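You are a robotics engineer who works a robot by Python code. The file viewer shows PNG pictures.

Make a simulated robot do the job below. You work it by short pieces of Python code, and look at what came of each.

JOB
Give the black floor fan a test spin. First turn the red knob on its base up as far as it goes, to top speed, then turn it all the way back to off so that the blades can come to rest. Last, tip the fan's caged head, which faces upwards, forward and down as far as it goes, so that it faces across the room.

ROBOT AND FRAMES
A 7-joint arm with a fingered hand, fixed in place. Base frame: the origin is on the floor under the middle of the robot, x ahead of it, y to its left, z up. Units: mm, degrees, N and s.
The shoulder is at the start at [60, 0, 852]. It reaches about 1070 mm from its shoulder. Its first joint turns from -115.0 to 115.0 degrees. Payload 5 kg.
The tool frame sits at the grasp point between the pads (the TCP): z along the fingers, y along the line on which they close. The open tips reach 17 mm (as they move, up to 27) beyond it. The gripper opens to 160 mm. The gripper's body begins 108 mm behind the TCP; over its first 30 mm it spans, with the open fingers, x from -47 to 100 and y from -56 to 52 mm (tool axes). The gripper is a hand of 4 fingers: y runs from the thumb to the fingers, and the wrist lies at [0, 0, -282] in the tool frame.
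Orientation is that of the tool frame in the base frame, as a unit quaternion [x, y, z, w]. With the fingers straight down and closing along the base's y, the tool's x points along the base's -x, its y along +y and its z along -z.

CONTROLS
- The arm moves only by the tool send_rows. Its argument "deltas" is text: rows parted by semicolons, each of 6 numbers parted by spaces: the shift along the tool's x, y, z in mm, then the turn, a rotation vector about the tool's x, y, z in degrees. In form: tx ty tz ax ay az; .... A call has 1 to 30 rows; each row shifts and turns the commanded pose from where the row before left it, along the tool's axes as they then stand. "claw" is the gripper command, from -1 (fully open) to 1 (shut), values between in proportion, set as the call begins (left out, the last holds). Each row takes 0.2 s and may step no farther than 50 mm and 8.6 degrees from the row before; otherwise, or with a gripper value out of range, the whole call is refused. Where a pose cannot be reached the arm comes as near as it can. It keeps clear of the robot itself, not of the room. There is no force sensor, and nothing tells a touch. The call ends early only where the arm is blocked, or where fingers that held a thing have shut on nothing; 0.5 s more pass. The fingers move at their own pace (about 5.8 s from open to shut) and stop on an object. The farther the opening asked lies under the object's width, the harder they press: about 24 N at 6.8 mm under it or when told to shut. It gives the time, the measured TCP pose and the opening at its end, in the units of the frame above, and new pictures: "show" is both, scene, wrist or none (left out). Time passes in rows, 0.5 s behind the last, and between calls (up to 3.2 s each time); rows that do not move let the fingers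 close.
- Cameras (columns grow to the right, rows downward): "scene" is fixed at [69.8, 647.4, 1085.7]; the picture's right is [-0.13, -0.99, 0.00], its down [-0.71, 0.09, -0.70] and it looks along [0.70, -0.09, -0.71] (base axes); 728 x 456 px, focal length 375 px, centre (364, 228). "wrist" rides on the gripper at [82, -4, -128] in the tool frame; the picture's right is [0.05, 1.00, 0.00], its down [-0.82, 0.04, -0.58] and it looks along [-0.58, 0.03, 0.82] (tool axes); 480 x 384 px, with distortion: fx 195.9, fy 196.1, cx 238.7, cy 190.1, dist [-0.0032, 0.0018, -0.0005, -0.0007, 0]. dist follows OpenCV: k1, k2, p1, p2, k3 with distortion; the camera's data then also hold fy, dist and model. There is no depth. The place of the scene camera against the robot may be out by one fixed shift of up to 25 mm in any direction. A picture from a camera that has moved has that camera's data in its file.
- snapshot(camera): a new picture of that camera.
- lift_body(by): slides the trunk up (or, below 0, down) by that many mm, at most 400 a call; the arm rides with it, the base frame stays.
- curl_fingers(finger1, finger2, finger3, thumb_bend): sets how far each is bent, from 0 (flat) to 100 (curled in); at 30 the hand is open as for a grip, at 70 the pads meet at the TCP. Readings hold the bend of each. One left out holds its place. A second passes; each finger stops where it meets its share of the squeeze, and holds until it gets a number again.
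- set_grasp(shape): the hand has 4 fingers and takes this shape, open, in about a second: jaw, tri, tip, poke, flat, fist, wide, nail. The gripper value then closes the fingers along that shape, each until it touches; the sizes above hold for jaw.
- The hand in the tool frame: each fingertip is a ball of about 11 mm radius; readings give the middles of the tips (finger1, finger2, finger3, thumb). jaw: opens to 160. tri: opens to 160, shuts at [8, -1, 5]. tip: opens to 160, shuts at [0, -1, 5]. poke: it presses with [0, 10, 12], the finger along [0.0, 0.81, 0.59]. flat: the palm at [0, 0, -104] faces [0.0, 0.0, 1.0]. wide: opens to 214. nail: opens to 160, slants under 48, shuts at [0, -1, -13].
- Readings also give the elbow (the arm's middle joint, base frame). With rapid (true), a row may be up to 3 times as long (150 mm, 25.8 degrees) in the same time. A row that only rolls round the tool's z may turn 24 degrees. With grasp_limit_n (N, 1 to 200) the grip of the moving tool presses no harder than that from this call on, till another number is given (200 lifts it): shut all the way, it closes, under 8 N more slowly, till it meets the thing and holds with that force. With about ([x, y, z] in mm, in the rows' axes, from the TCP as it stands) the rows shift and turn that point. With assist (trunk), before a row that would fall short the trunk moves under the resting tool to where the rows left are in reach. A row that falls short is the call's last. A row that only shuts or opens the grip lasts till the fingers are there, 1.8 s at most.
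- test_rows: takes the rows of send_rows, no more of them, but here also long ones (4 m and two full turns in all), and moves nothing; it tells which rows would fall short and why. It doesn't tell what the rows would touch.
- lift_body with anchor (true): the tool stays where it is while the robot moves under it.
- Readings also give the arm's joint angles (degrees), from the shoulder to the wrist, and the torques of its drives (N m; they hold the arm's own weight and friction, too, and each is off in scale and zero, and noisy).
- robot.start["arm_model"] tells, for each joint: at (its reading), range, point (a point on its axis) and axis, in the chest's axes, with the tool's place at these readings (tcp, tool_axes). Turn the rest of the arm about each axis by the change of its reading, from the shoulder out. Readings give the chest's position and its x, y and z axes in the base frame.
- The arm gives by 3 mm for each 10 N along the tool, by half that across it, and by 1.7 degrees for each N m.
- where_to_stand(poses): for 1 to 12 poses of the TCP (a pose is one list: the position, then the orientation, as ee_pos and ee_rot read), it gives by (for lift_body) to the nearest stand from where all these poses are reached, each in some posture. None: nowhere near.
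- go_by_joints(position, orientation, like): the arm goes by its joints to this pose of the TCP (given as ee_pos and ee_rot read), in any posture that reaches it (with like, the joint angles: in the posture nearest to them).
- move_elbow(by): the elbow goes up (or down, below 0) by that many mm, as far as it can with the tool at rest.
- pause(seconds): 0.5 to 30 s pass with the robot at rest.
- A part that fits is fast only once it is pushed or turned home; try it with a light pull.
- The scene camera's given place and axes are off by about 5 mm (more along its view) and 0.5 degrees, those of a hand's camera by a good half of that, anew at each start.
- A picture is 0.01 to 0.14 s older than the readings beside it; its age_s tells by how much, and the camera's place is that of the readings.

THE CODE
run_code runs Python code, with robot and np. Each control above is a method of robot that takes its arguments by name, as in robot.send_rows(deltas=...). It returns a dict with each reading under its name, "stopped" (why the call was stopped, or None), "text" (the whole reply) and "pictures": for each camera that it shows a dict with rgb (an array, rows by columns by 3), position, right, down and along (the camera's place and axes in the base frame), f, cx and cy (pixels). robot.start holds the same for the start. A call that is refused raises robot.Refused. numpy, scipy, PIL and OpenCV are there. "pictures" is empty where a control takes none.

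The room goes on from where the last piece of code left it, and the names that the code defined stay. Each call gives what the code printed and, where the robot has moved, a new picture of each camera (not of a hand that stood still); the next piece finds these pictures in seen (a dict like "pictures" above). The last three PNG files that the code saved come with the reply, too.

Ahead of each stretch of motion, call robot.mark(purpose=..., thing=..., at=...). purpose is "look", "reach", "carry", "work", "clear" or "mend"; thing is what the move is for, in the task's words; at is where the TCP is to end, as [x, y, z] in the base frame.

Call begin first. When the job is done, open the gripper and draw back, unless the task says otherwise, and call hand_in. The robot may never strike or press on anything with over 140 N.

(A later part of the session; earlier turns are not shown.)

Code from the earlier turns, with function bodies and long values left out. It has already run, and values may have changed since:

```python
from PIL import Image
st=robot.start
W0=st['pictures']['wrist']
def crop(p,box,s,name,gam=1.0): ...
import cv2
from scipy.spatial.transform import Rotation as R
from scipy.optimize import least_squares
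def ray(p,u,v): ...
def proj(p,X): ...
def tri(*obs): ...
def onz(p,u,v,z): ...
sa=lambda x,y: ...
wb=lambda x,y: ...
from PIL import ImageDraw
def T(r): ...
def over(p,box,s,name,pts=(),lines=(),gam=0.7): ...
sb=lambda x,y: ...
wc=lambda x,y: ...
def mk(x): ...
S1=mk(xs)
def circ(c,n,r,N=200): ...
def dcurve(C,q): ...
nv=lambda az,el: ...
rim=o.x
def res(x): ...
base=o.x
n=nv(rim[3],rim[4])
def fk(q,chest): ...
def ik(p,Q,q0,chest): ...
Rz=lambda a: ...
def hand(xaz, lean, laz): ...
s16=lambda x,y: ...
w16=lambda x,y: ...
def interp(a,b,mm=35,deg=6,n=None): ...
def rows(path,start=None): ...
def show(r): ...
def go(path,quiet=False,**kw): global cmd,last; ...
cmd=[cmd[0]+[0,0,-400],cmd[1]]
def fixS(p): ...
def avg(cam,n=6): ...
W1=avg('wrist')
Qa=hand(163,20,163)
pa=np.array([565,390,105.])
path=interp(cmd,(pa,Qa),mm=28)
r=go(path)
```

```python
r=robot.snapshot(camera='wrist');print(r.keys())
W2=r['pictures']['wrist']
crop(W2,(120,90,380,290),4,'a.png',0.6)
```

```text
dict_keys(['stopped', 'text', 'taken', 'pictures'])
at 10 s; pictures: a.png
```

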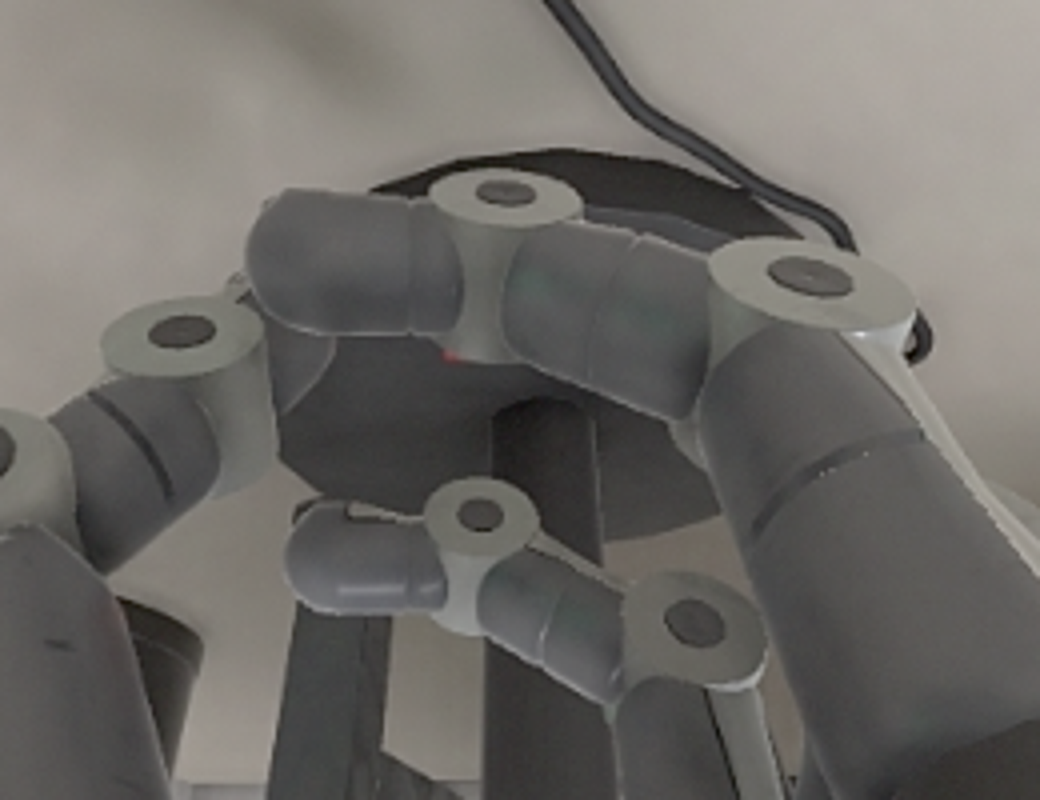

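```python
r=robot.curl_fingers(finger1=0);show(r)
r=robot.pause(seconds=3.5);last=r;show(r)
```

```text
t 11.1 stop None pos [564.2 388.8 107.2] err [-0.8 -1.2  2.2] roterr [-0.18 -0.23 -0.07] w 44.2
  q [-49.0, 50.8, -4.8, 93.4, -38.4, 34.8, -10.8] tau [1.15, -28.46, -1.19, -7.29, -0.23, -0.26, -0.04] chest 452.7
  bend [72.0, 56.0, 96.0, 56.0] tips [[29.7, 9.9, -0.8], [0.1, 38.5, 7.1], [-29.8, -26.0, -42.0], [-0.2, -41.0, 4.7]]
t 14.6 stop None pos [564.2 388.8 107.2] err [-0.8 -1.2  2.2] roterr [-0.18 -0.23 -0.07] w 148.8
  q [-49.0, 50.8, -4.8, 93.4, -38.4, 34.8, -10.8] tau [0.12, -29.42, -2.26, -7.22, -0.33, -0.36, 0.05] chest 452.7
  bend [7.0, 56.0, 100.0, 56.0] tips [[29.9, 119.7, -11.5], [0.1, 38.5, 7.1], [-29.6, -24.6, -51.5], [-0.2, -41.0, 4.7]]
at 15 s; pictures: scene, wrist
```

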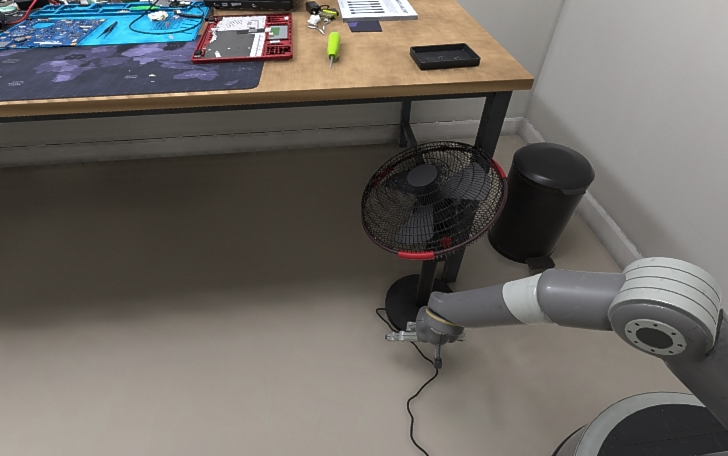

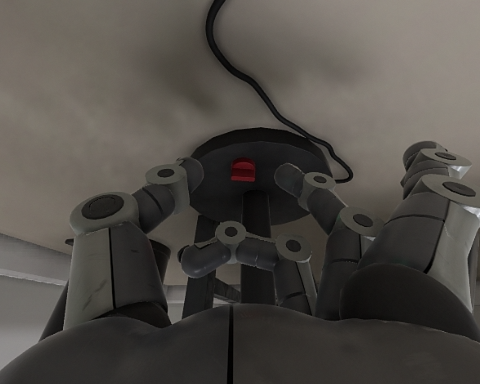

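```python
W2=avg('wrist')
crop(W2,(180,120,340,230),6,'a.png',0.5)
crop(W2,(223,150,263,190),24,'b.png',0.6)
print(W2['position'])
```

```text
[449.6 420.9 199. ]
at 15 s; pictures: a.png, b.png
```

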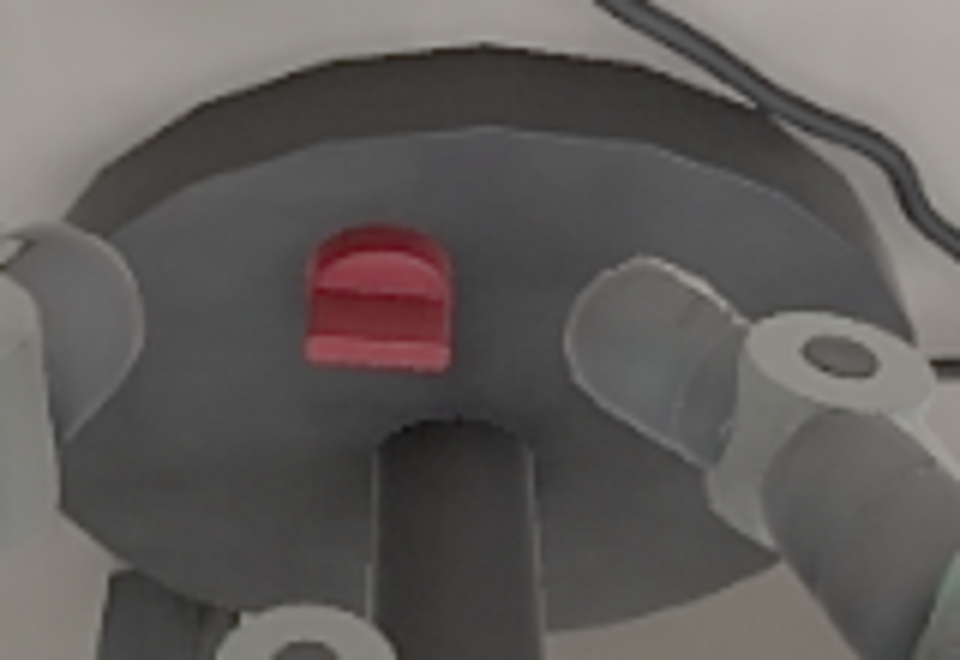

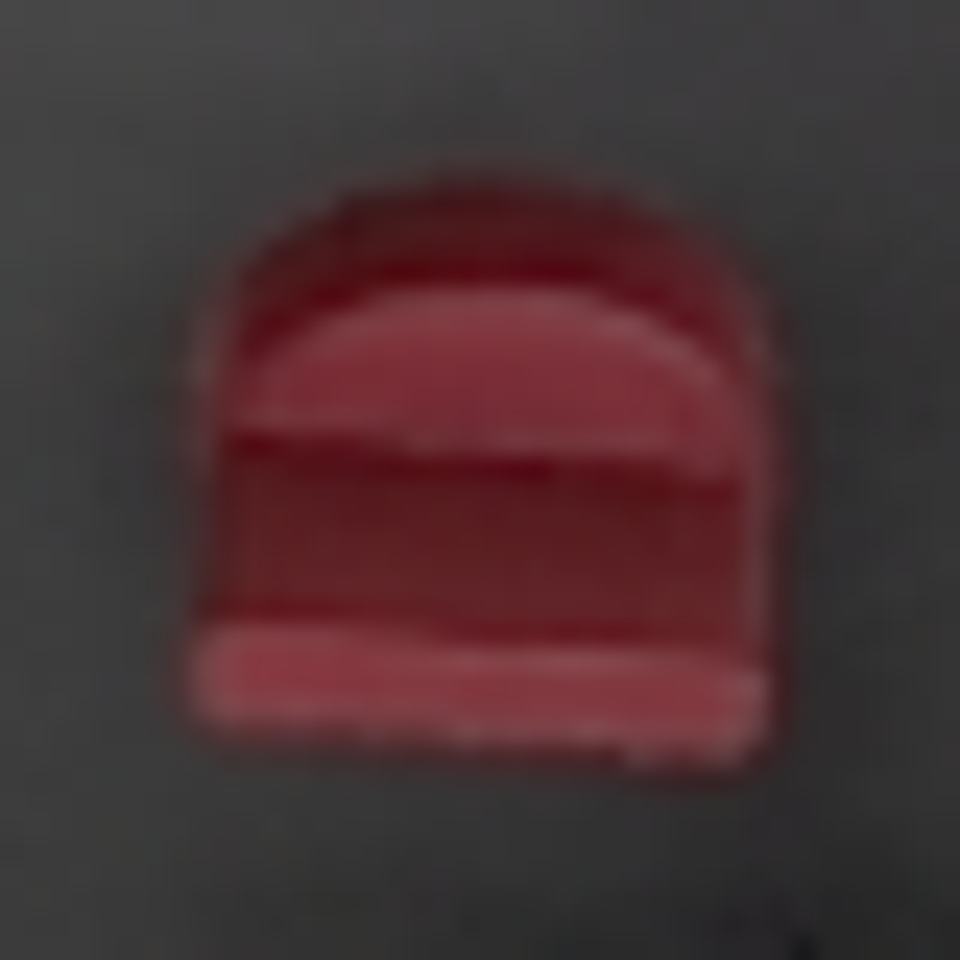

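```python
a6=lambda x,y:(W2,180+x/6-.5,120+y/6-.5);b24=lambda x,y:(W2,223+x/24-.5,150+y/24-.5)
def above(P,ob):
    o,d=ray(*ob);t=((P-o)[:2]@d[:2])/(d[:2]@d[:2]);return o+t*d
b0=onz(*a6(485,45),0);b1=above(b0,a6(488,128));print(b0,b1)
k0=onz(*b24(490,175),b1[2]);k1=above(k0,b24(490,287));print(k0,k1)
k2=onz(*b24(487,453),k1[2]);k3=above(k2,b24(483,643));print(k2,k3)
cs=[onz(*b24(*q),k3[2]) for q in [(190,622),(778,665),(772,775),(192,722)]];print(np.array(cs),np.mean(cs,0))
d=cs[1]+cs[2]-cs[0]-cs[3];print(np.degrees(np.arctan2(d[1],d[0])),np.linalg.norm(d)/2)
print(tri(b24(483,696),(W1,208+462/32-.5,260+548/32-.5),w16(392,308)))
print('col',onz(*a6(455,420),b1[2]),onz(*a6(375,470),b1[2]),onz(*a6(537,470),b1[2]))
p,Q=T(last);tp=p+Q.apply(last['fingertips'])
over(W2,(160,120,340,290),5,'a.png',[tp],[circ(t,t-W2['position'],11) for t in tp],.5)
```

```text
[602.9  404.57   0.  ] [602.85 404.12  24.65]
[623.33 378.2   24.65] [623.35 378.27  32.57]
[635.89 375.14  32.57] [635.87 375.06  45.58]
[[630.83 360.63  45.58]
 [641.06 389.69  45.58]
 [650.37 387.65  45.58]
 [638.99 358.35  45.58]] [640.31 374.08  45.58]
69.6818770002532 31.116232168932996
(array([637.04, 373.6 ,  45.14]), [2.5, 2.1, 1.4])
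col [697.53 380.52  24.65] [716.59 354.61  24.65] [726.14 398.2   24.65]
at 15 s; pictures: a.png
```

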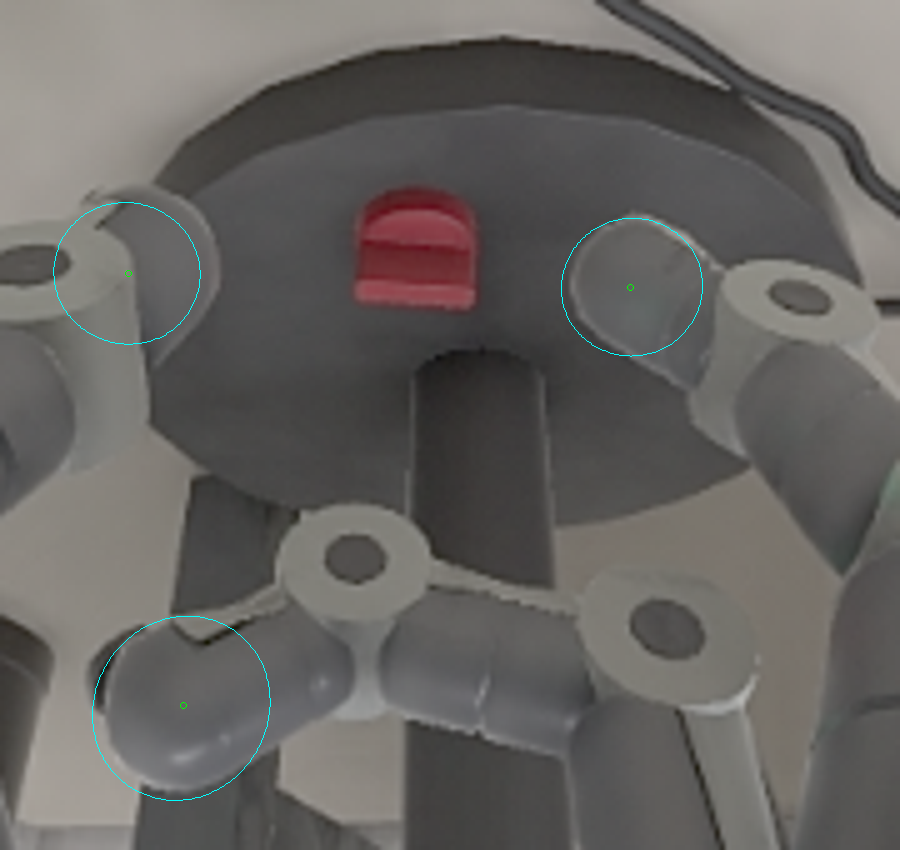

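```python
K=np.array([639.5,374,39.5]);PP=np.array([0,-0.2,5.5])
Qg=hand(160,20,160)
pg=K-Qg.apply(PP)
off=np.array([-0.6,-1,2.2])
pa=pg-Qg.apply([0,0,18])-off
path=interp(cmd,(pa,Qg),mm=14)
r=go(path)
W3=avg('wrist')
def knobm(c,az,L=31,t=9,z=(24.6,32.6,45.6)):
    u=nv(az,0)*L/2;v=nv(az+90,0)*t/2;c=np.array([c[0],c[1],0.]);Z=lambda h:np.array([0,0,h])
    return [circ(c+Z(z[0]),[0,0,1],L/2),circ(c+Z(z[1]),[0,0,1],L/2),np.array([c+u+v,c+u-v,c-u-v,c-u+v,c+u+v])+Z(z[2])]
over(W3,(180,130,310,230),8,'a.png',[],knobm(K,69.7),.5)
crop(W3,(215,150,275,210),16,'b.png',0.6)
```

```text
t 16.4 stop None pos [633.1 378.2  61.9] err [0.48 0.26 2.52] roterr [-0.29 -0.31  0.07] w 156.1
  q [-43.2, 60.8, -3.9, 80.5, -37.4, 37.2, -15.2] tau [-0.24, -31.71, -2.37, -7.58, -0.38, -0.48, 0.01] chest 452.7
  bend [0.0, 56.0, 100.0, 56.0] tips [[29.2, 126.2, -16.0], [0.1, 38.5, 7.1], [-29.6, -24.6, -51.5], [-0.2, -41.0, 4.7]]
at 16 s; pictures: scene, wrist, a.png, b.png
```

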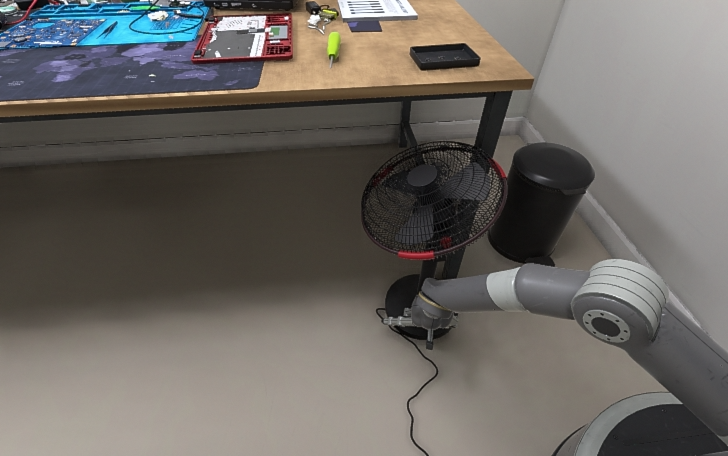

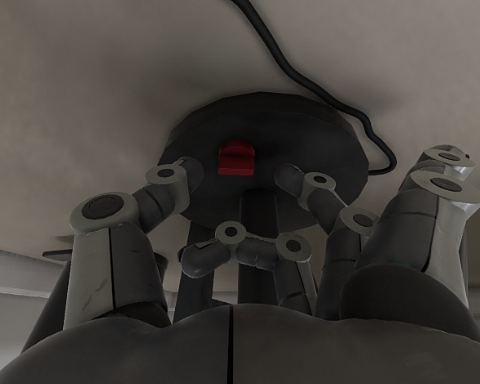

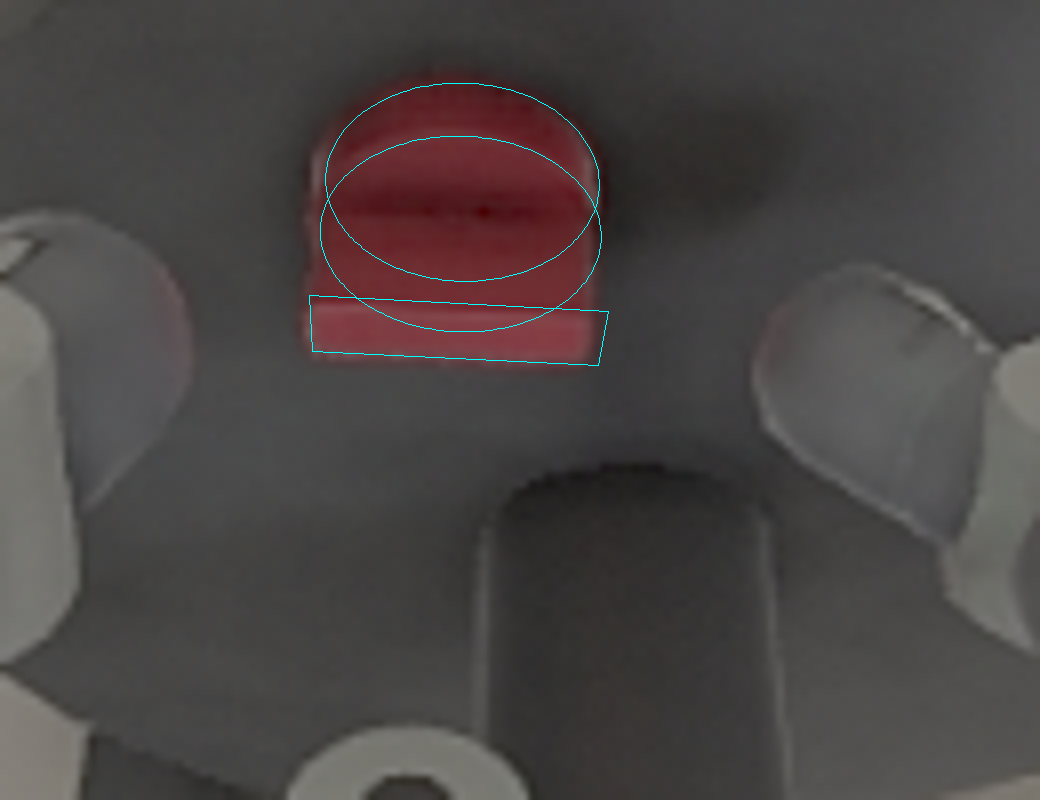

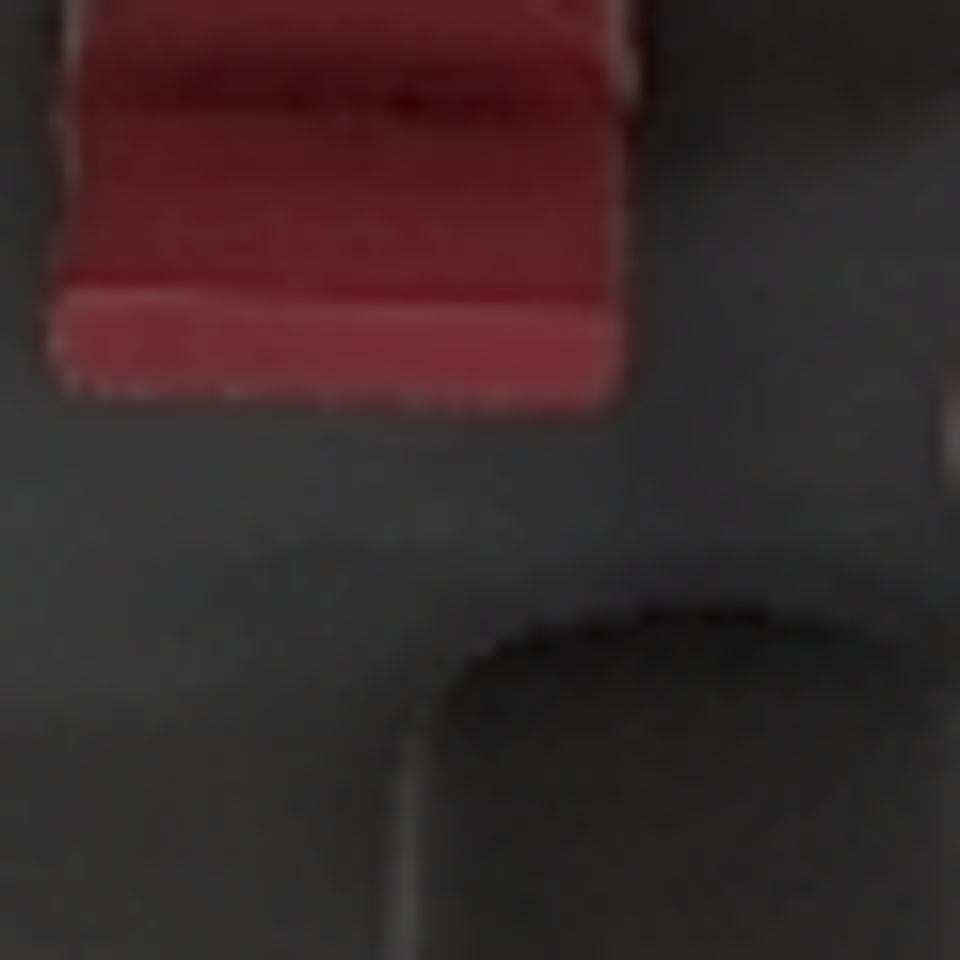

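```python
K=np.array([639.2,372.6,39.5])
Qg=hand(161,20,161)
pg=K-Qg.apply(PP)
off=np.array([0,-0.3,2.4])
r=go(interp(cmd,(pg-off,Qg),mm=6))
W4=avg('wrist');S4=fixS(avg('scene'))
over(W4,(180,130,310,230),8,'a.png',[],knobm(K,71),.5)
```

```text
t 17.6 stop None pos [638.3 375.4  44.4] err [0.81 1.7  2.13] roterr [-0.21 -0.17  0.15] w 156.1
  q [-42.5, 62.6, -3.9, 79.6, -37.6, 35.5, -15.4] tau [1.28, -29.92, -1.3, -7.36, -0.12, -0.25, -0.05] chest 452.8
  bend [0.0, 56.0, 100.0, 56.0] tips [[29.2, 126.2, -16.0], [-0.4, 37.8, 6.1], [-29.6, -24.6, -51.5], [-0.2, -41.0, 4.7]]
at 18 s; pictures: scene, wrist, a.png
```

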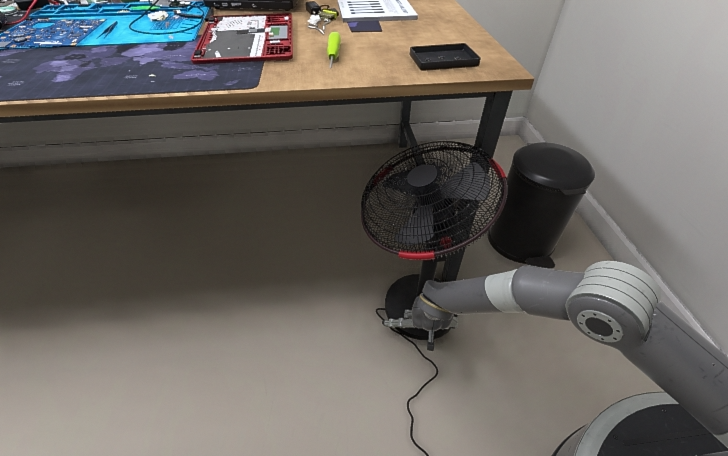

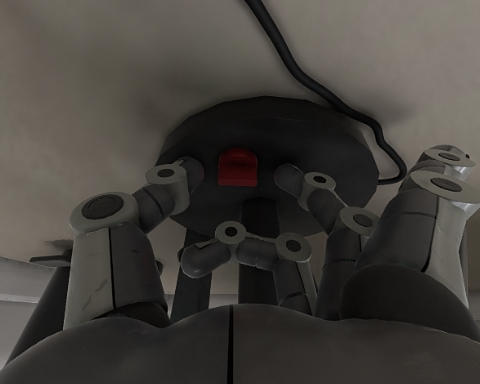

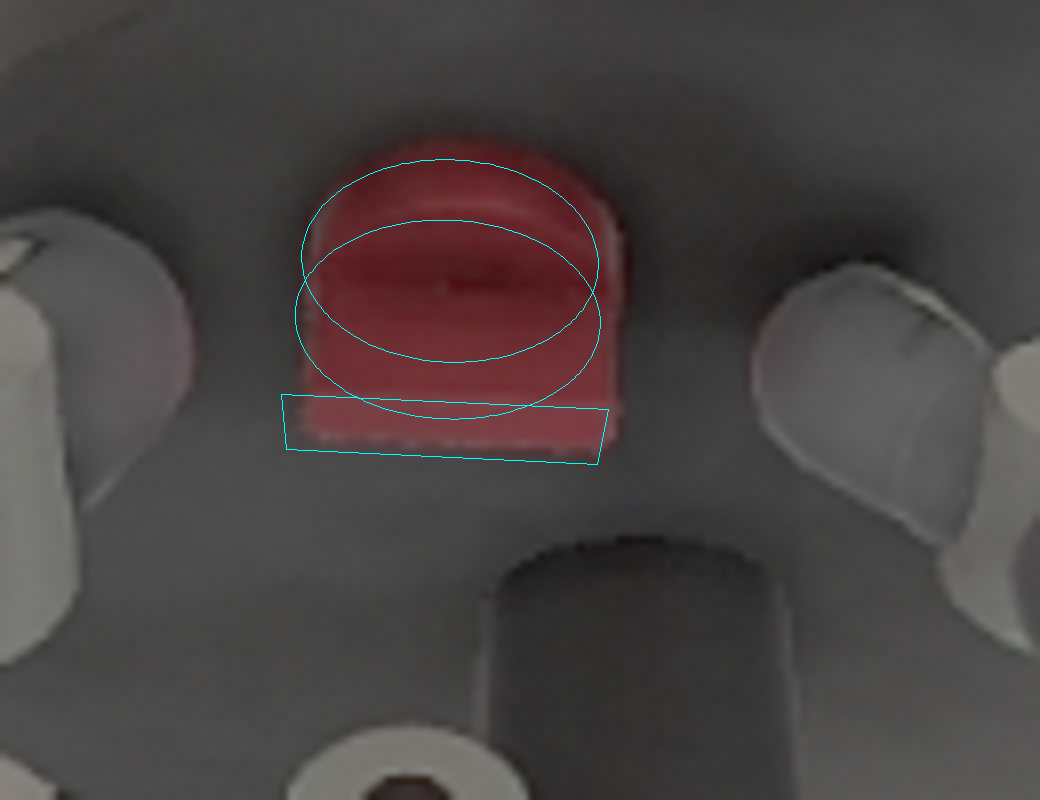

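```python
r=robot.curl_fingers(finger2=70,thumb_bend=70);show(r)
r=robot.pause(seconds=0.7);last=r;show(r)
W5=avg('wrist')
crop(W5,(180,130,310,230),8,'a.png',.5)
```

```text
t 18.6 stop None pos [639.3 375.   48.3] err [1.81 1.3  6.03] roterr [-0.23 -0.28  0.15] w 150.4
  q [-42.6, 62.5, -3.9, 79.5, -37.7, 35.8, -15.5] tau [1.13, -25.94, -1.35, -5.2, 0.03, -0.19, 0.04] chest 452.7
  bend [0.0, 55.0, 100.0, 61.0] tips [[29.2, 126.2, -16.0], [0.4, 39.0, 8.4], [-29.6, -24.6, -51.5], [-0.5, -34.9, 6.8]]
t 19.3 stop None pos [639.3 374.9  48.3] err [1.81 1.2  6.03] roterr [-0.23 -0.28  0.15] w 151.0
  q [-42.6, 62.5, -3.9, 79.5, -37.7, 35.8, -15.5] tau [0.77, -26.91, -0.43, -5.32, 0.17, -0.13, 0.03] chest 452.7
  bend [0.0, 55.0, 100.0, 61.0] tips [[29.2, 126.2, -16.0], [0.4, 39.0, 8.4], [-29.6, -24.6, -51.5], [-0.5, -34.9, 6.8]]
at 19 s; pictures: scene, wrist, a.png
```

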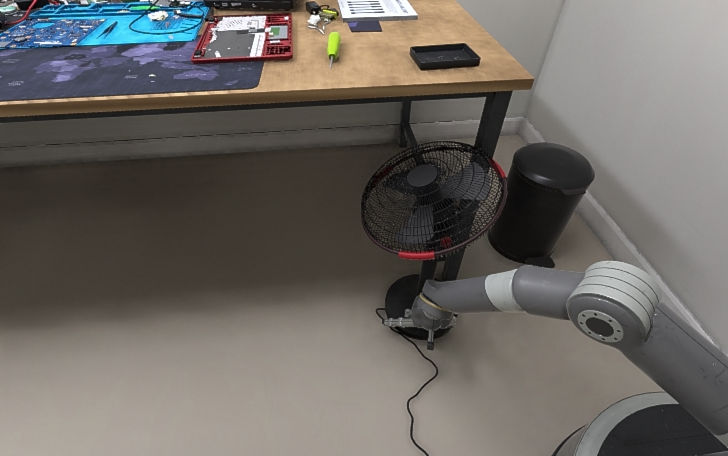

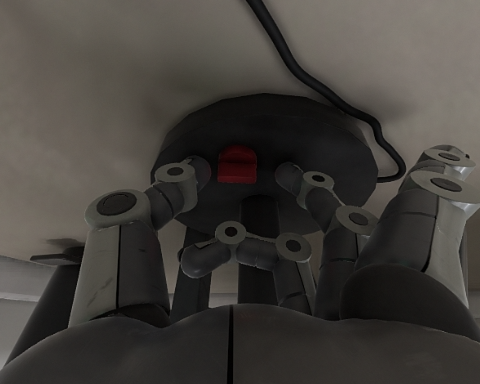

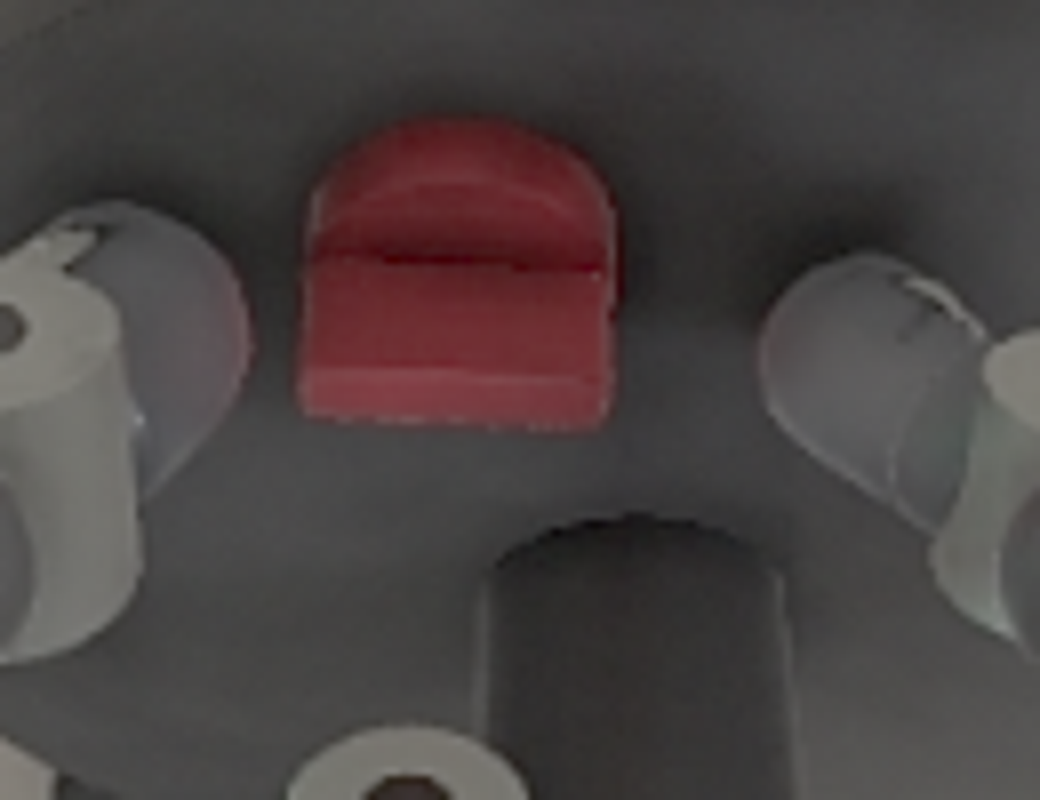

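```python
from scipy import ndimage as ndi
from scipy.spatial import cKDTree
Ws=[W0,W1,W2,W3,W4,W5]
def gray(p): return p['rgb'].astype(float).mean(2)
def samp(g,uv): return ndi.map_coordinates(g,[uv[:,1],uv[:,0]],order=1)
# base's bottom edge
def edge(p,angs):
    g=gray(p);out=[]
    for a in angs:
        rr=np.linspace(108,134,105);X=np.array([719,376,0.])+np.outer(rr,nv(a,0));uv=proj(p,X);v=samp(g,uv)
        lo,hi=v[:15].mean(),v.max();th=(lo+v[min(len(v)-1,np.argmax(np.gradient(ndi.gaussian_filter1d(v,2)))+14)])/2
        i=np.argmax(v>th)
        if i>0 and hi>lo+15: t=(th-v[i-1])/(v[i]-v[i-1]);out.append(uv[i-1]+t*(uv[i]-uv[i-1]))
    return np.array(out)
def cord(p,rowsr):
    g=gray(p);out=[]
    for v in rowsr:
        l=g[v,190:300];bg=ndi.grey_closing(l,25);d=np.clip(1-l/bg-.3,0,None);i=d.argmax();s=slice(max(0,i-12),i+13)
        if d.max()>.1: out.append([190+(np.arange(110)[s]*d[s]).sum()/d[s].sum(),v])
    return np.array(out)
E=[edge(p,np.arange(150,216,2)) for p in Ws]
C=[cord(W0,range(100,170)),cord(W1,range(130,248)),cord(W2,range(2,112,2)),cord(W3,range(2,76,2)),cord(W4,range(2,60,2)),cord(W5,range(2,60,2))]
import matplotlib;matplotlib.use('Agg');import matplotlib.pyplot as plt
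fig=plt.figure(figsize=(12,9))
for i,(p,e,c) in enumerate(zip(Ws,E,C)):
    X=np.array([onz(p,*q,0) for q in e]+[onz(p,*q,3) for q in c]);plt.plot(X[:,0],X[:,1],'.',label=str(i))
plt.legend();plt.axis('equal');plt.xlim(450,680);plt.ylim(290,470);plt.grid();plt.savefig('a.png')
```

```text
Traceback (most recent call last):
  File "code19", line 24, in <module>
    import matplotlib;matplotlib.use('Agg');import matplotlib.pyplot as plt
    ^^^^^^^^^^^^^^^^^
ModuleNotFoundError: No module named 'matplotlib'
at 19 s; pictures: none, as the robot has not moved
```

```python
def adj(p,dp,dr):
    S=dict(p);S['position']=p['position']+dp;Q=R.from_rotvec(np.radians(dr))
    for k in('right','down','along'):S[k]=Q.apply(p[k])
    return S
def bp(p,uv,z):
    K_=np.array([[p['f'],0,p['cx']],[0,p['fy'],p['cy']],[0,0,1]]);xy=cv2.undistortPoints(np.array(uv,float).reshape(-1,1,2),K_,np.array(p['dist'],float))[:,0]
    d=np.outer(xy[:,0],p['right'])+np.outer(xy[:,1],p['down'])+p['along'];return p['position']+d*((z-p['position'][2])/d[:,2])[:,None]
def cams(x):
    out=[]
    for i,p in enumerate(Ws):
        B=np.array([p['right'],p['down'],p['along']]);n=x[7+6*i:13+6*i]
        lever=-150*p['along']
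        out.append(adj(p,x[1:4]@B+n[:3]+np.cross(np.radians(n[3:]),lever),x[4:7]@B+n[3:]))
    return out
c8=lambda x,y:(180+x/8-.5,130+y/8-.5)
kt=[w16(392,308)[1:],(208+462/32-.5,260+548/32-.5),b24(483,696)[1:],(215+338/16-.5,150+352/16-.5),c8(462,417),c8(456,398)]
def res(x):
    cs=cams(x);r=[];z0=x[0]
    e=[bp(p,q,z0)[:,:2] for p,q in zip(cs,E)];c=[bp(p,q,z0+3)[:,:2] for p,q in zip(cs,C)]
    sg=[1.2,.8,.4,.3,.3,.3]
    for i in (0,1,2,4,5): r+=list(dcurve(e[3],e[i][3:-3])/sg[i]/1.5)
    for i in (3,4,5): r+=list(dcurve(c[2],c[i])/.5/1.5)
    r+=list(dcurve(c[1],c[2][:-4])/1.2);r+=list(dcurve(c[0],c[2][:40])/1.8)
    for p,q in zip(cs,kt): r+=list((proj(p,x[-3:])[0]-q)/.3)
    return np.r_[r,x[1:4]/2.5,x[4:7]/.3,x[7:43]/np.tile([.5,.5,.5,.06,.06,.06],6)]
x0=np.r_[np.zeros(43),639,374,45.6]
o=least_squares(res,x0,loss='soft_l1',max_nfev=40);xb=o.x;print(xb[:7],xb[7:43].reshape(6,6),xb[-3:],o.cost)
cov=np.linalg.inv(o.jac.T@o.jac);print(np.sqrt(np.diag(cov))[[0,1,2,3,4,5,6,-3,-2,-1]])
cs=cams(xb)
b0=onz(cs[2],*a6(485,45)[1:],xb[0]);b1=above(b0,(cs[2],*a6(488,128)[1:]));print(b0,b1)
im=Image.new('RGB',(1150,900),'white');d=ImageDraw.Draw(im)
for p,e,c,col in zip(cs,E,C,['red','green','blue','orange','purple','black']):
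    for X in np.r_[bp(p,e,xb[0]),bp(p,c,xb[0]+3)]:
        u,v=(X[0]-450)*5,(470-X[1])*5;d.ellipse([u-2,v-2,u+2,v+2],fill=col)
im.save('a.png')
```

```text
[-0.5  -1.67  1.21 -1.49 -0.2  -0.07 -0.35] [[ 0.19 -0.08  0.11 -0.01 -0.05 -0.  ]
 [ 0.03  0.22 -0.02  0.01  0.01  0.01]
 [-0.43 -0.52 -0.94  0.01  0.05 -0.02]
 [ 0.08  0.54 -0.49 -0.03 -0.01  0.14]
 [ 0.36 -0.68  0.77  0.   -0.   -0.01]
 [-0.29  0.34  0.34  0.01  0.   -0.03]] [641.41 371.05  45.45] 111.7981990228228
[3.23 3.12 2.7  2.64 0.12 0.11 0.21 3.33 3.19 3.32]
[603.25 401.56  -0.5 ] [603.22 401.27  24.34]
at 19 s; pictures: a.png
```

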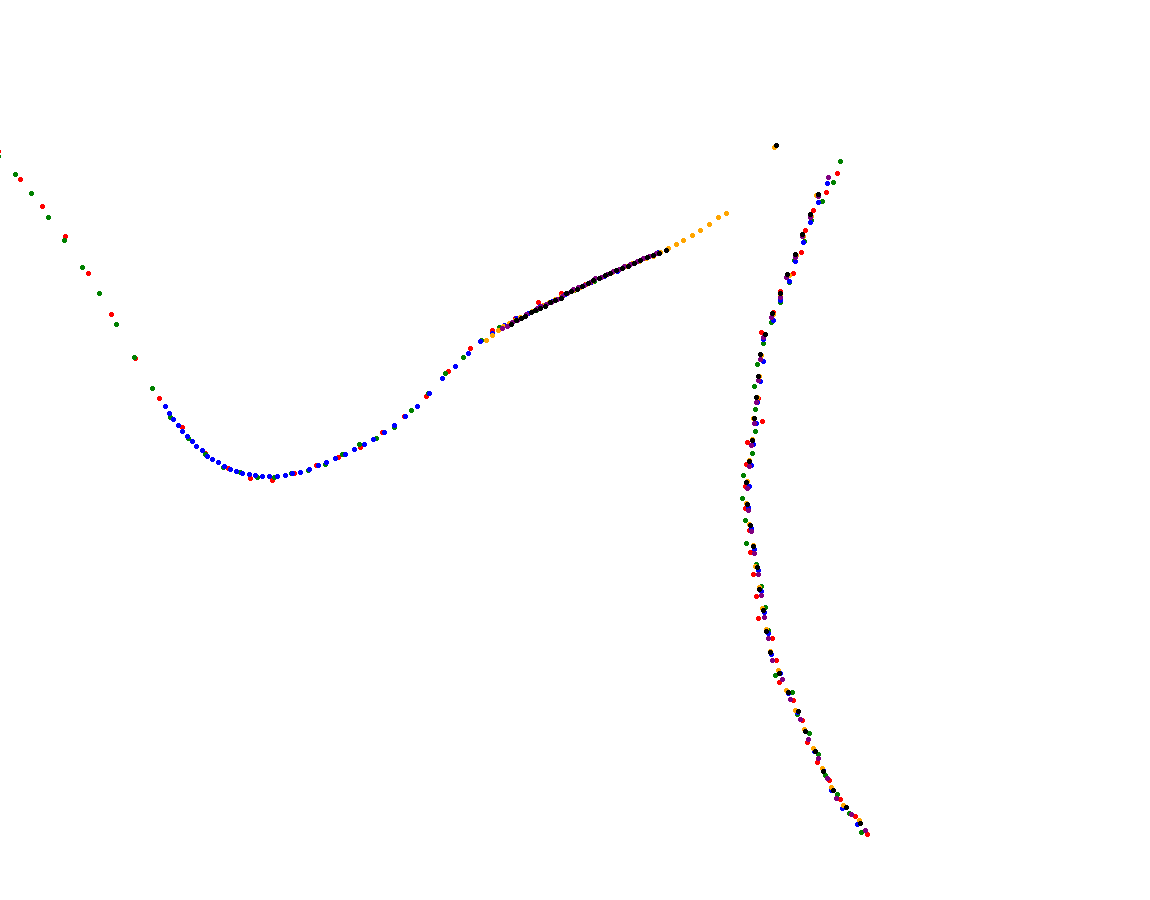

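```python
print('knob depth W5',(xb[-3:]-cs[5]['position'])@cs[5]['along'])
def tipover(W,r,box,s,name):
    p,Q=T(r);tp=p+Q.apply(r['fingertips'])
    over(W,box,s,name,[tp],[circ(t,t-W['position'],rr) for t,rr in zip(tp,(11,11,11,13))],.55)
    return tp
tipover(W0,st,(310,120,410,230),9,'a.png')
tipover(W0,st,(75,140,155,210),10,'b.png')
tp=tipover(W5,last,(170,130,310,230),8,'c.png');print(tp,(tp-W5['position'])@W5['along'])
```

```text
knob depth W5 156.07465999100543
[[648.91 504.98  52.87]
 [654.3  410.97  40.2 ]
 [640.72 348.56 106.93]
 [630.7  340.94  42.18]] [123.83 157.72 124.18 154.69]
at 19 s; pictures: a.png, b.png, c.png
```

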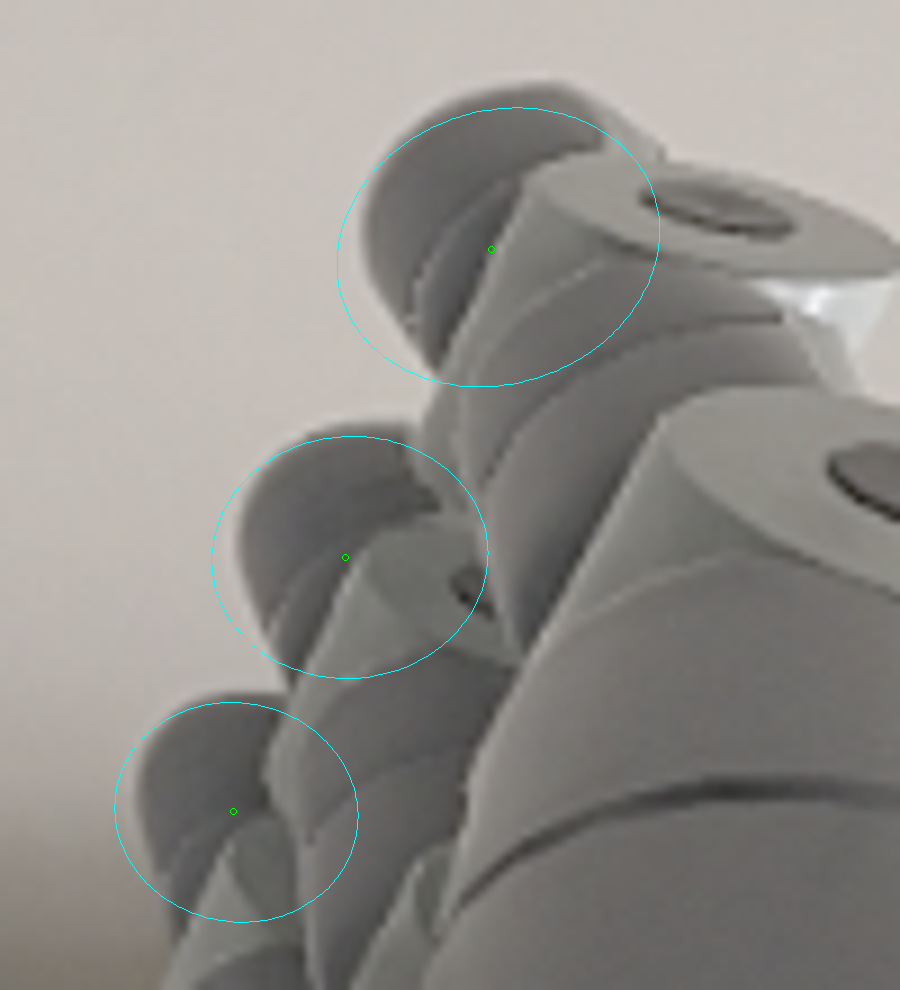

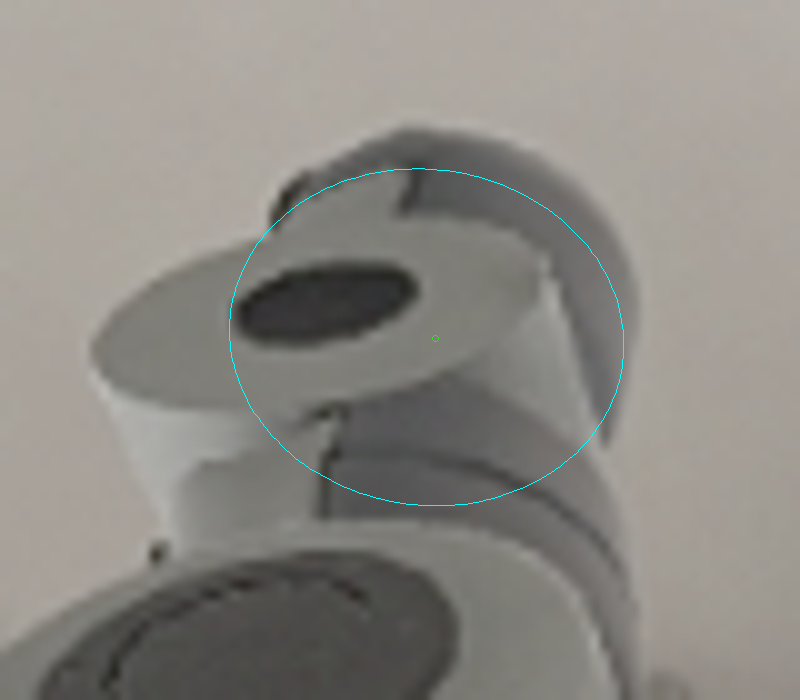

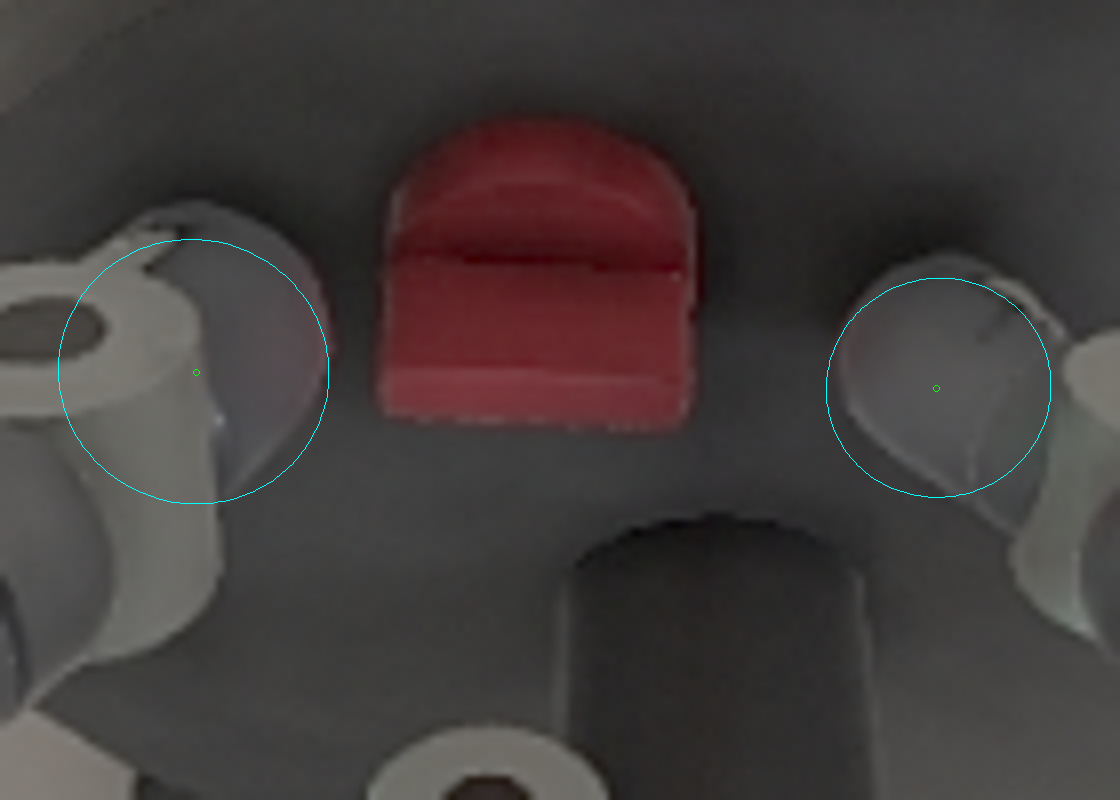

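```python
robot.mark(purpose="mend",thing="red knob on the fan's base",at=[639,374,50])
r=go([(cmd[0]+[0.2,-1.2,5.3],cmd[1])])
r=robot.curl_fingers(finger2=70,thumb_bend=70);show(r)
r=robot.pause(seconds=0.6);last=r;show(r)
W6=avg('wrist')
crop(W6,(180,130,310,230),8,'a.png',.5)
```

```text
t 20.0 stop None pos [635.6 373.2  48.9] err [-2.09  0.7   1.33] roterr [-0.32 -0.15  0.13] w 152.3
  q [-42.5, 61.9, -3.9, 80.4, -37.6, 35.5, -15.4] tau [0.68, -30.83, -0.69, -7.53, -0.31, -0.22, -0.21] chest 452.6
  bend [0.0, 54.0, 100.0, 62.0] tips [[29.2, 126.2, -16.0], [-0.3, 40.7, 10.3], [-29.6, -24.6, -51.5], [0.7, -37.8, 7.6]]
t 21.3 stop None pos [636.7 370.9  48.9] err [-0.99 -1.6   1.33] roterr [ 0.03 -0.32 -0.03] w 127.5
  q [-42.4, 61.7, -4.0, 80.9, -37.5, 35.0, -15.1] tau [-0.39, -33.58, -0.27, -9.27, -0.28, -1.38, -0.04] chest 452.7
  bend [0.0, 57.0, 100.0, 70.0] tips [[29.2, 126.2, -16.0], [0.3, 36.1, 12.0], [-29.6, -24.6, -51.5], [-0.1, -11.5, 4.2]]
t 21.9 stop None pos [636.7 370.9  48.8] err [-0.99 -1.6   1.23] roterr [ 0.12 -0.45 -0.01] w 126.5
  q [-42.4, 61.7, -4.0, 80.9, -37.5, 34.8, -15.0] tau [-1.22, -32.42, -0.28, -8.96, -0.41, -1.2, -0.08] chest 452.7
  bend [0.0, 56.0, 100.0, 71.0] tips [[29.2, 126.2, -16.0], [0.3, 36.1, 12.0], [-29.6, -24.6, -51.5], [-0.1, -10.9, 3.1]]
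at 22 s; pictures: scene, wrist, a.png
```

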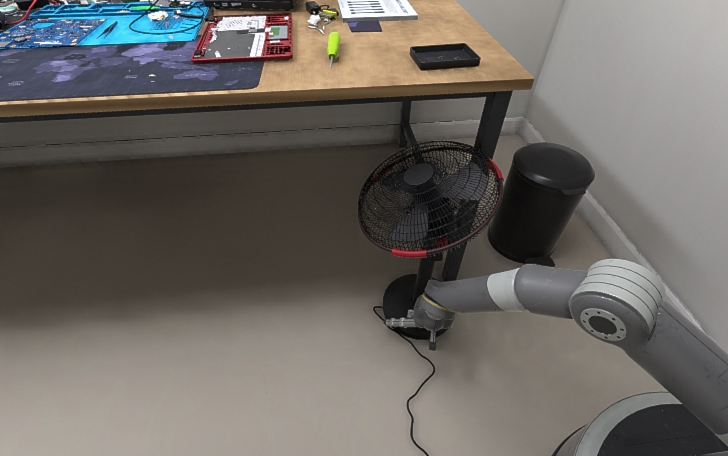

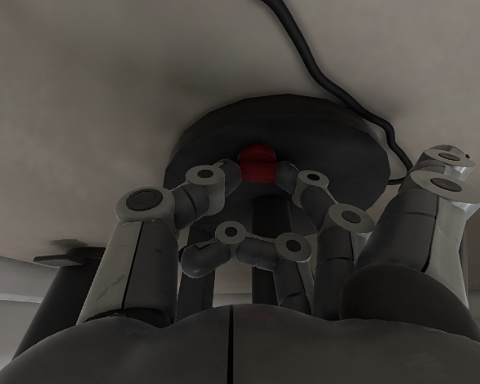

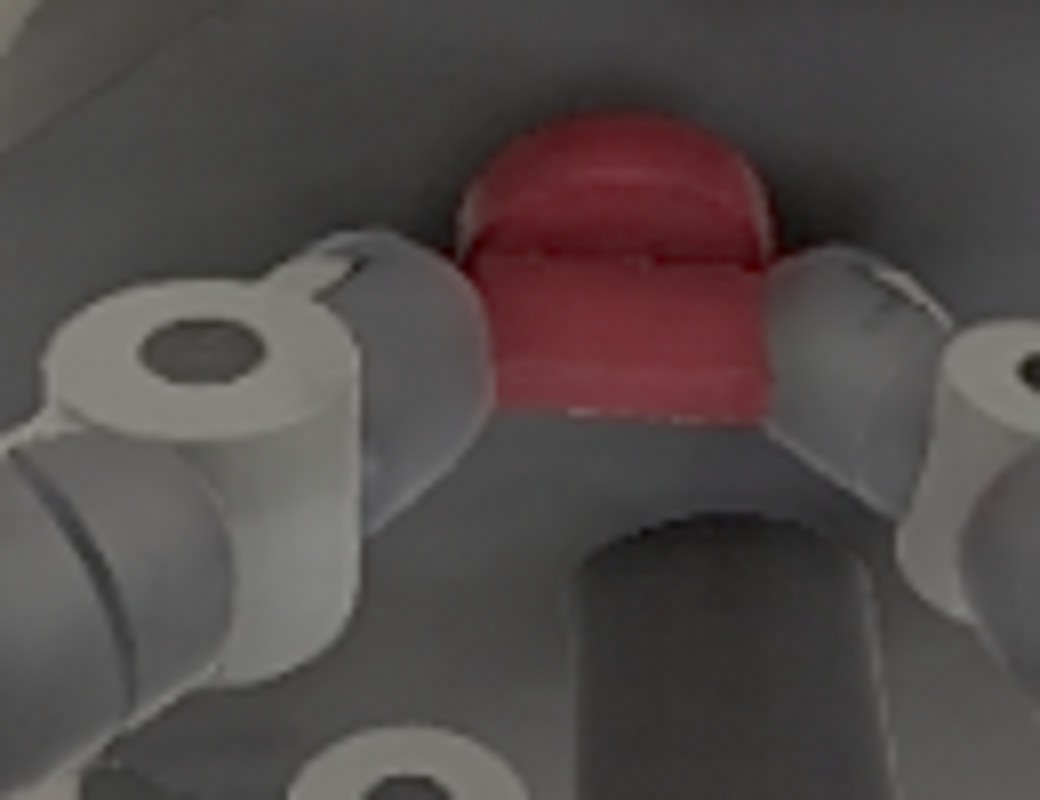

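```python
r=robot.curl_fingers(thumb_bend=60);last=r;show(r)
W7=avg('wrist');S7=fixS(avg('scene'))
tipover(W7,last,(180,130,310,230),8,'a.png')
over(S7,(340,125,540,355),5,'b.png',[],[circ(rim[:3],n,rim[5]),circ(base[:3],[0,0,1],base[3])],.6)
```

```text
t 23.1 stop None pos [636.3 373.7  49.1] err [-1.39  1.2   1.53] roterr [-0.1  -0.3   0.06] w 147.5
  q [-42.5, 61.9, -3.9, 80.3, -37.6, 35.5, -15.4] tau [0.68, -30.77, -1.53, -7.77, -0.23, -0.19, -0.02] chest 452.7
  bend [0.0, 56.0, 100.0, 60.0] tips [[29.2, 126.2, -16.0], [-0.3, 36.9, 11.3], [-29.6, -24.6, -51.5], [-0.4, -31.5, 3.3]]
at 23 s; pictures: scene, wrist, a.png, b.png
```

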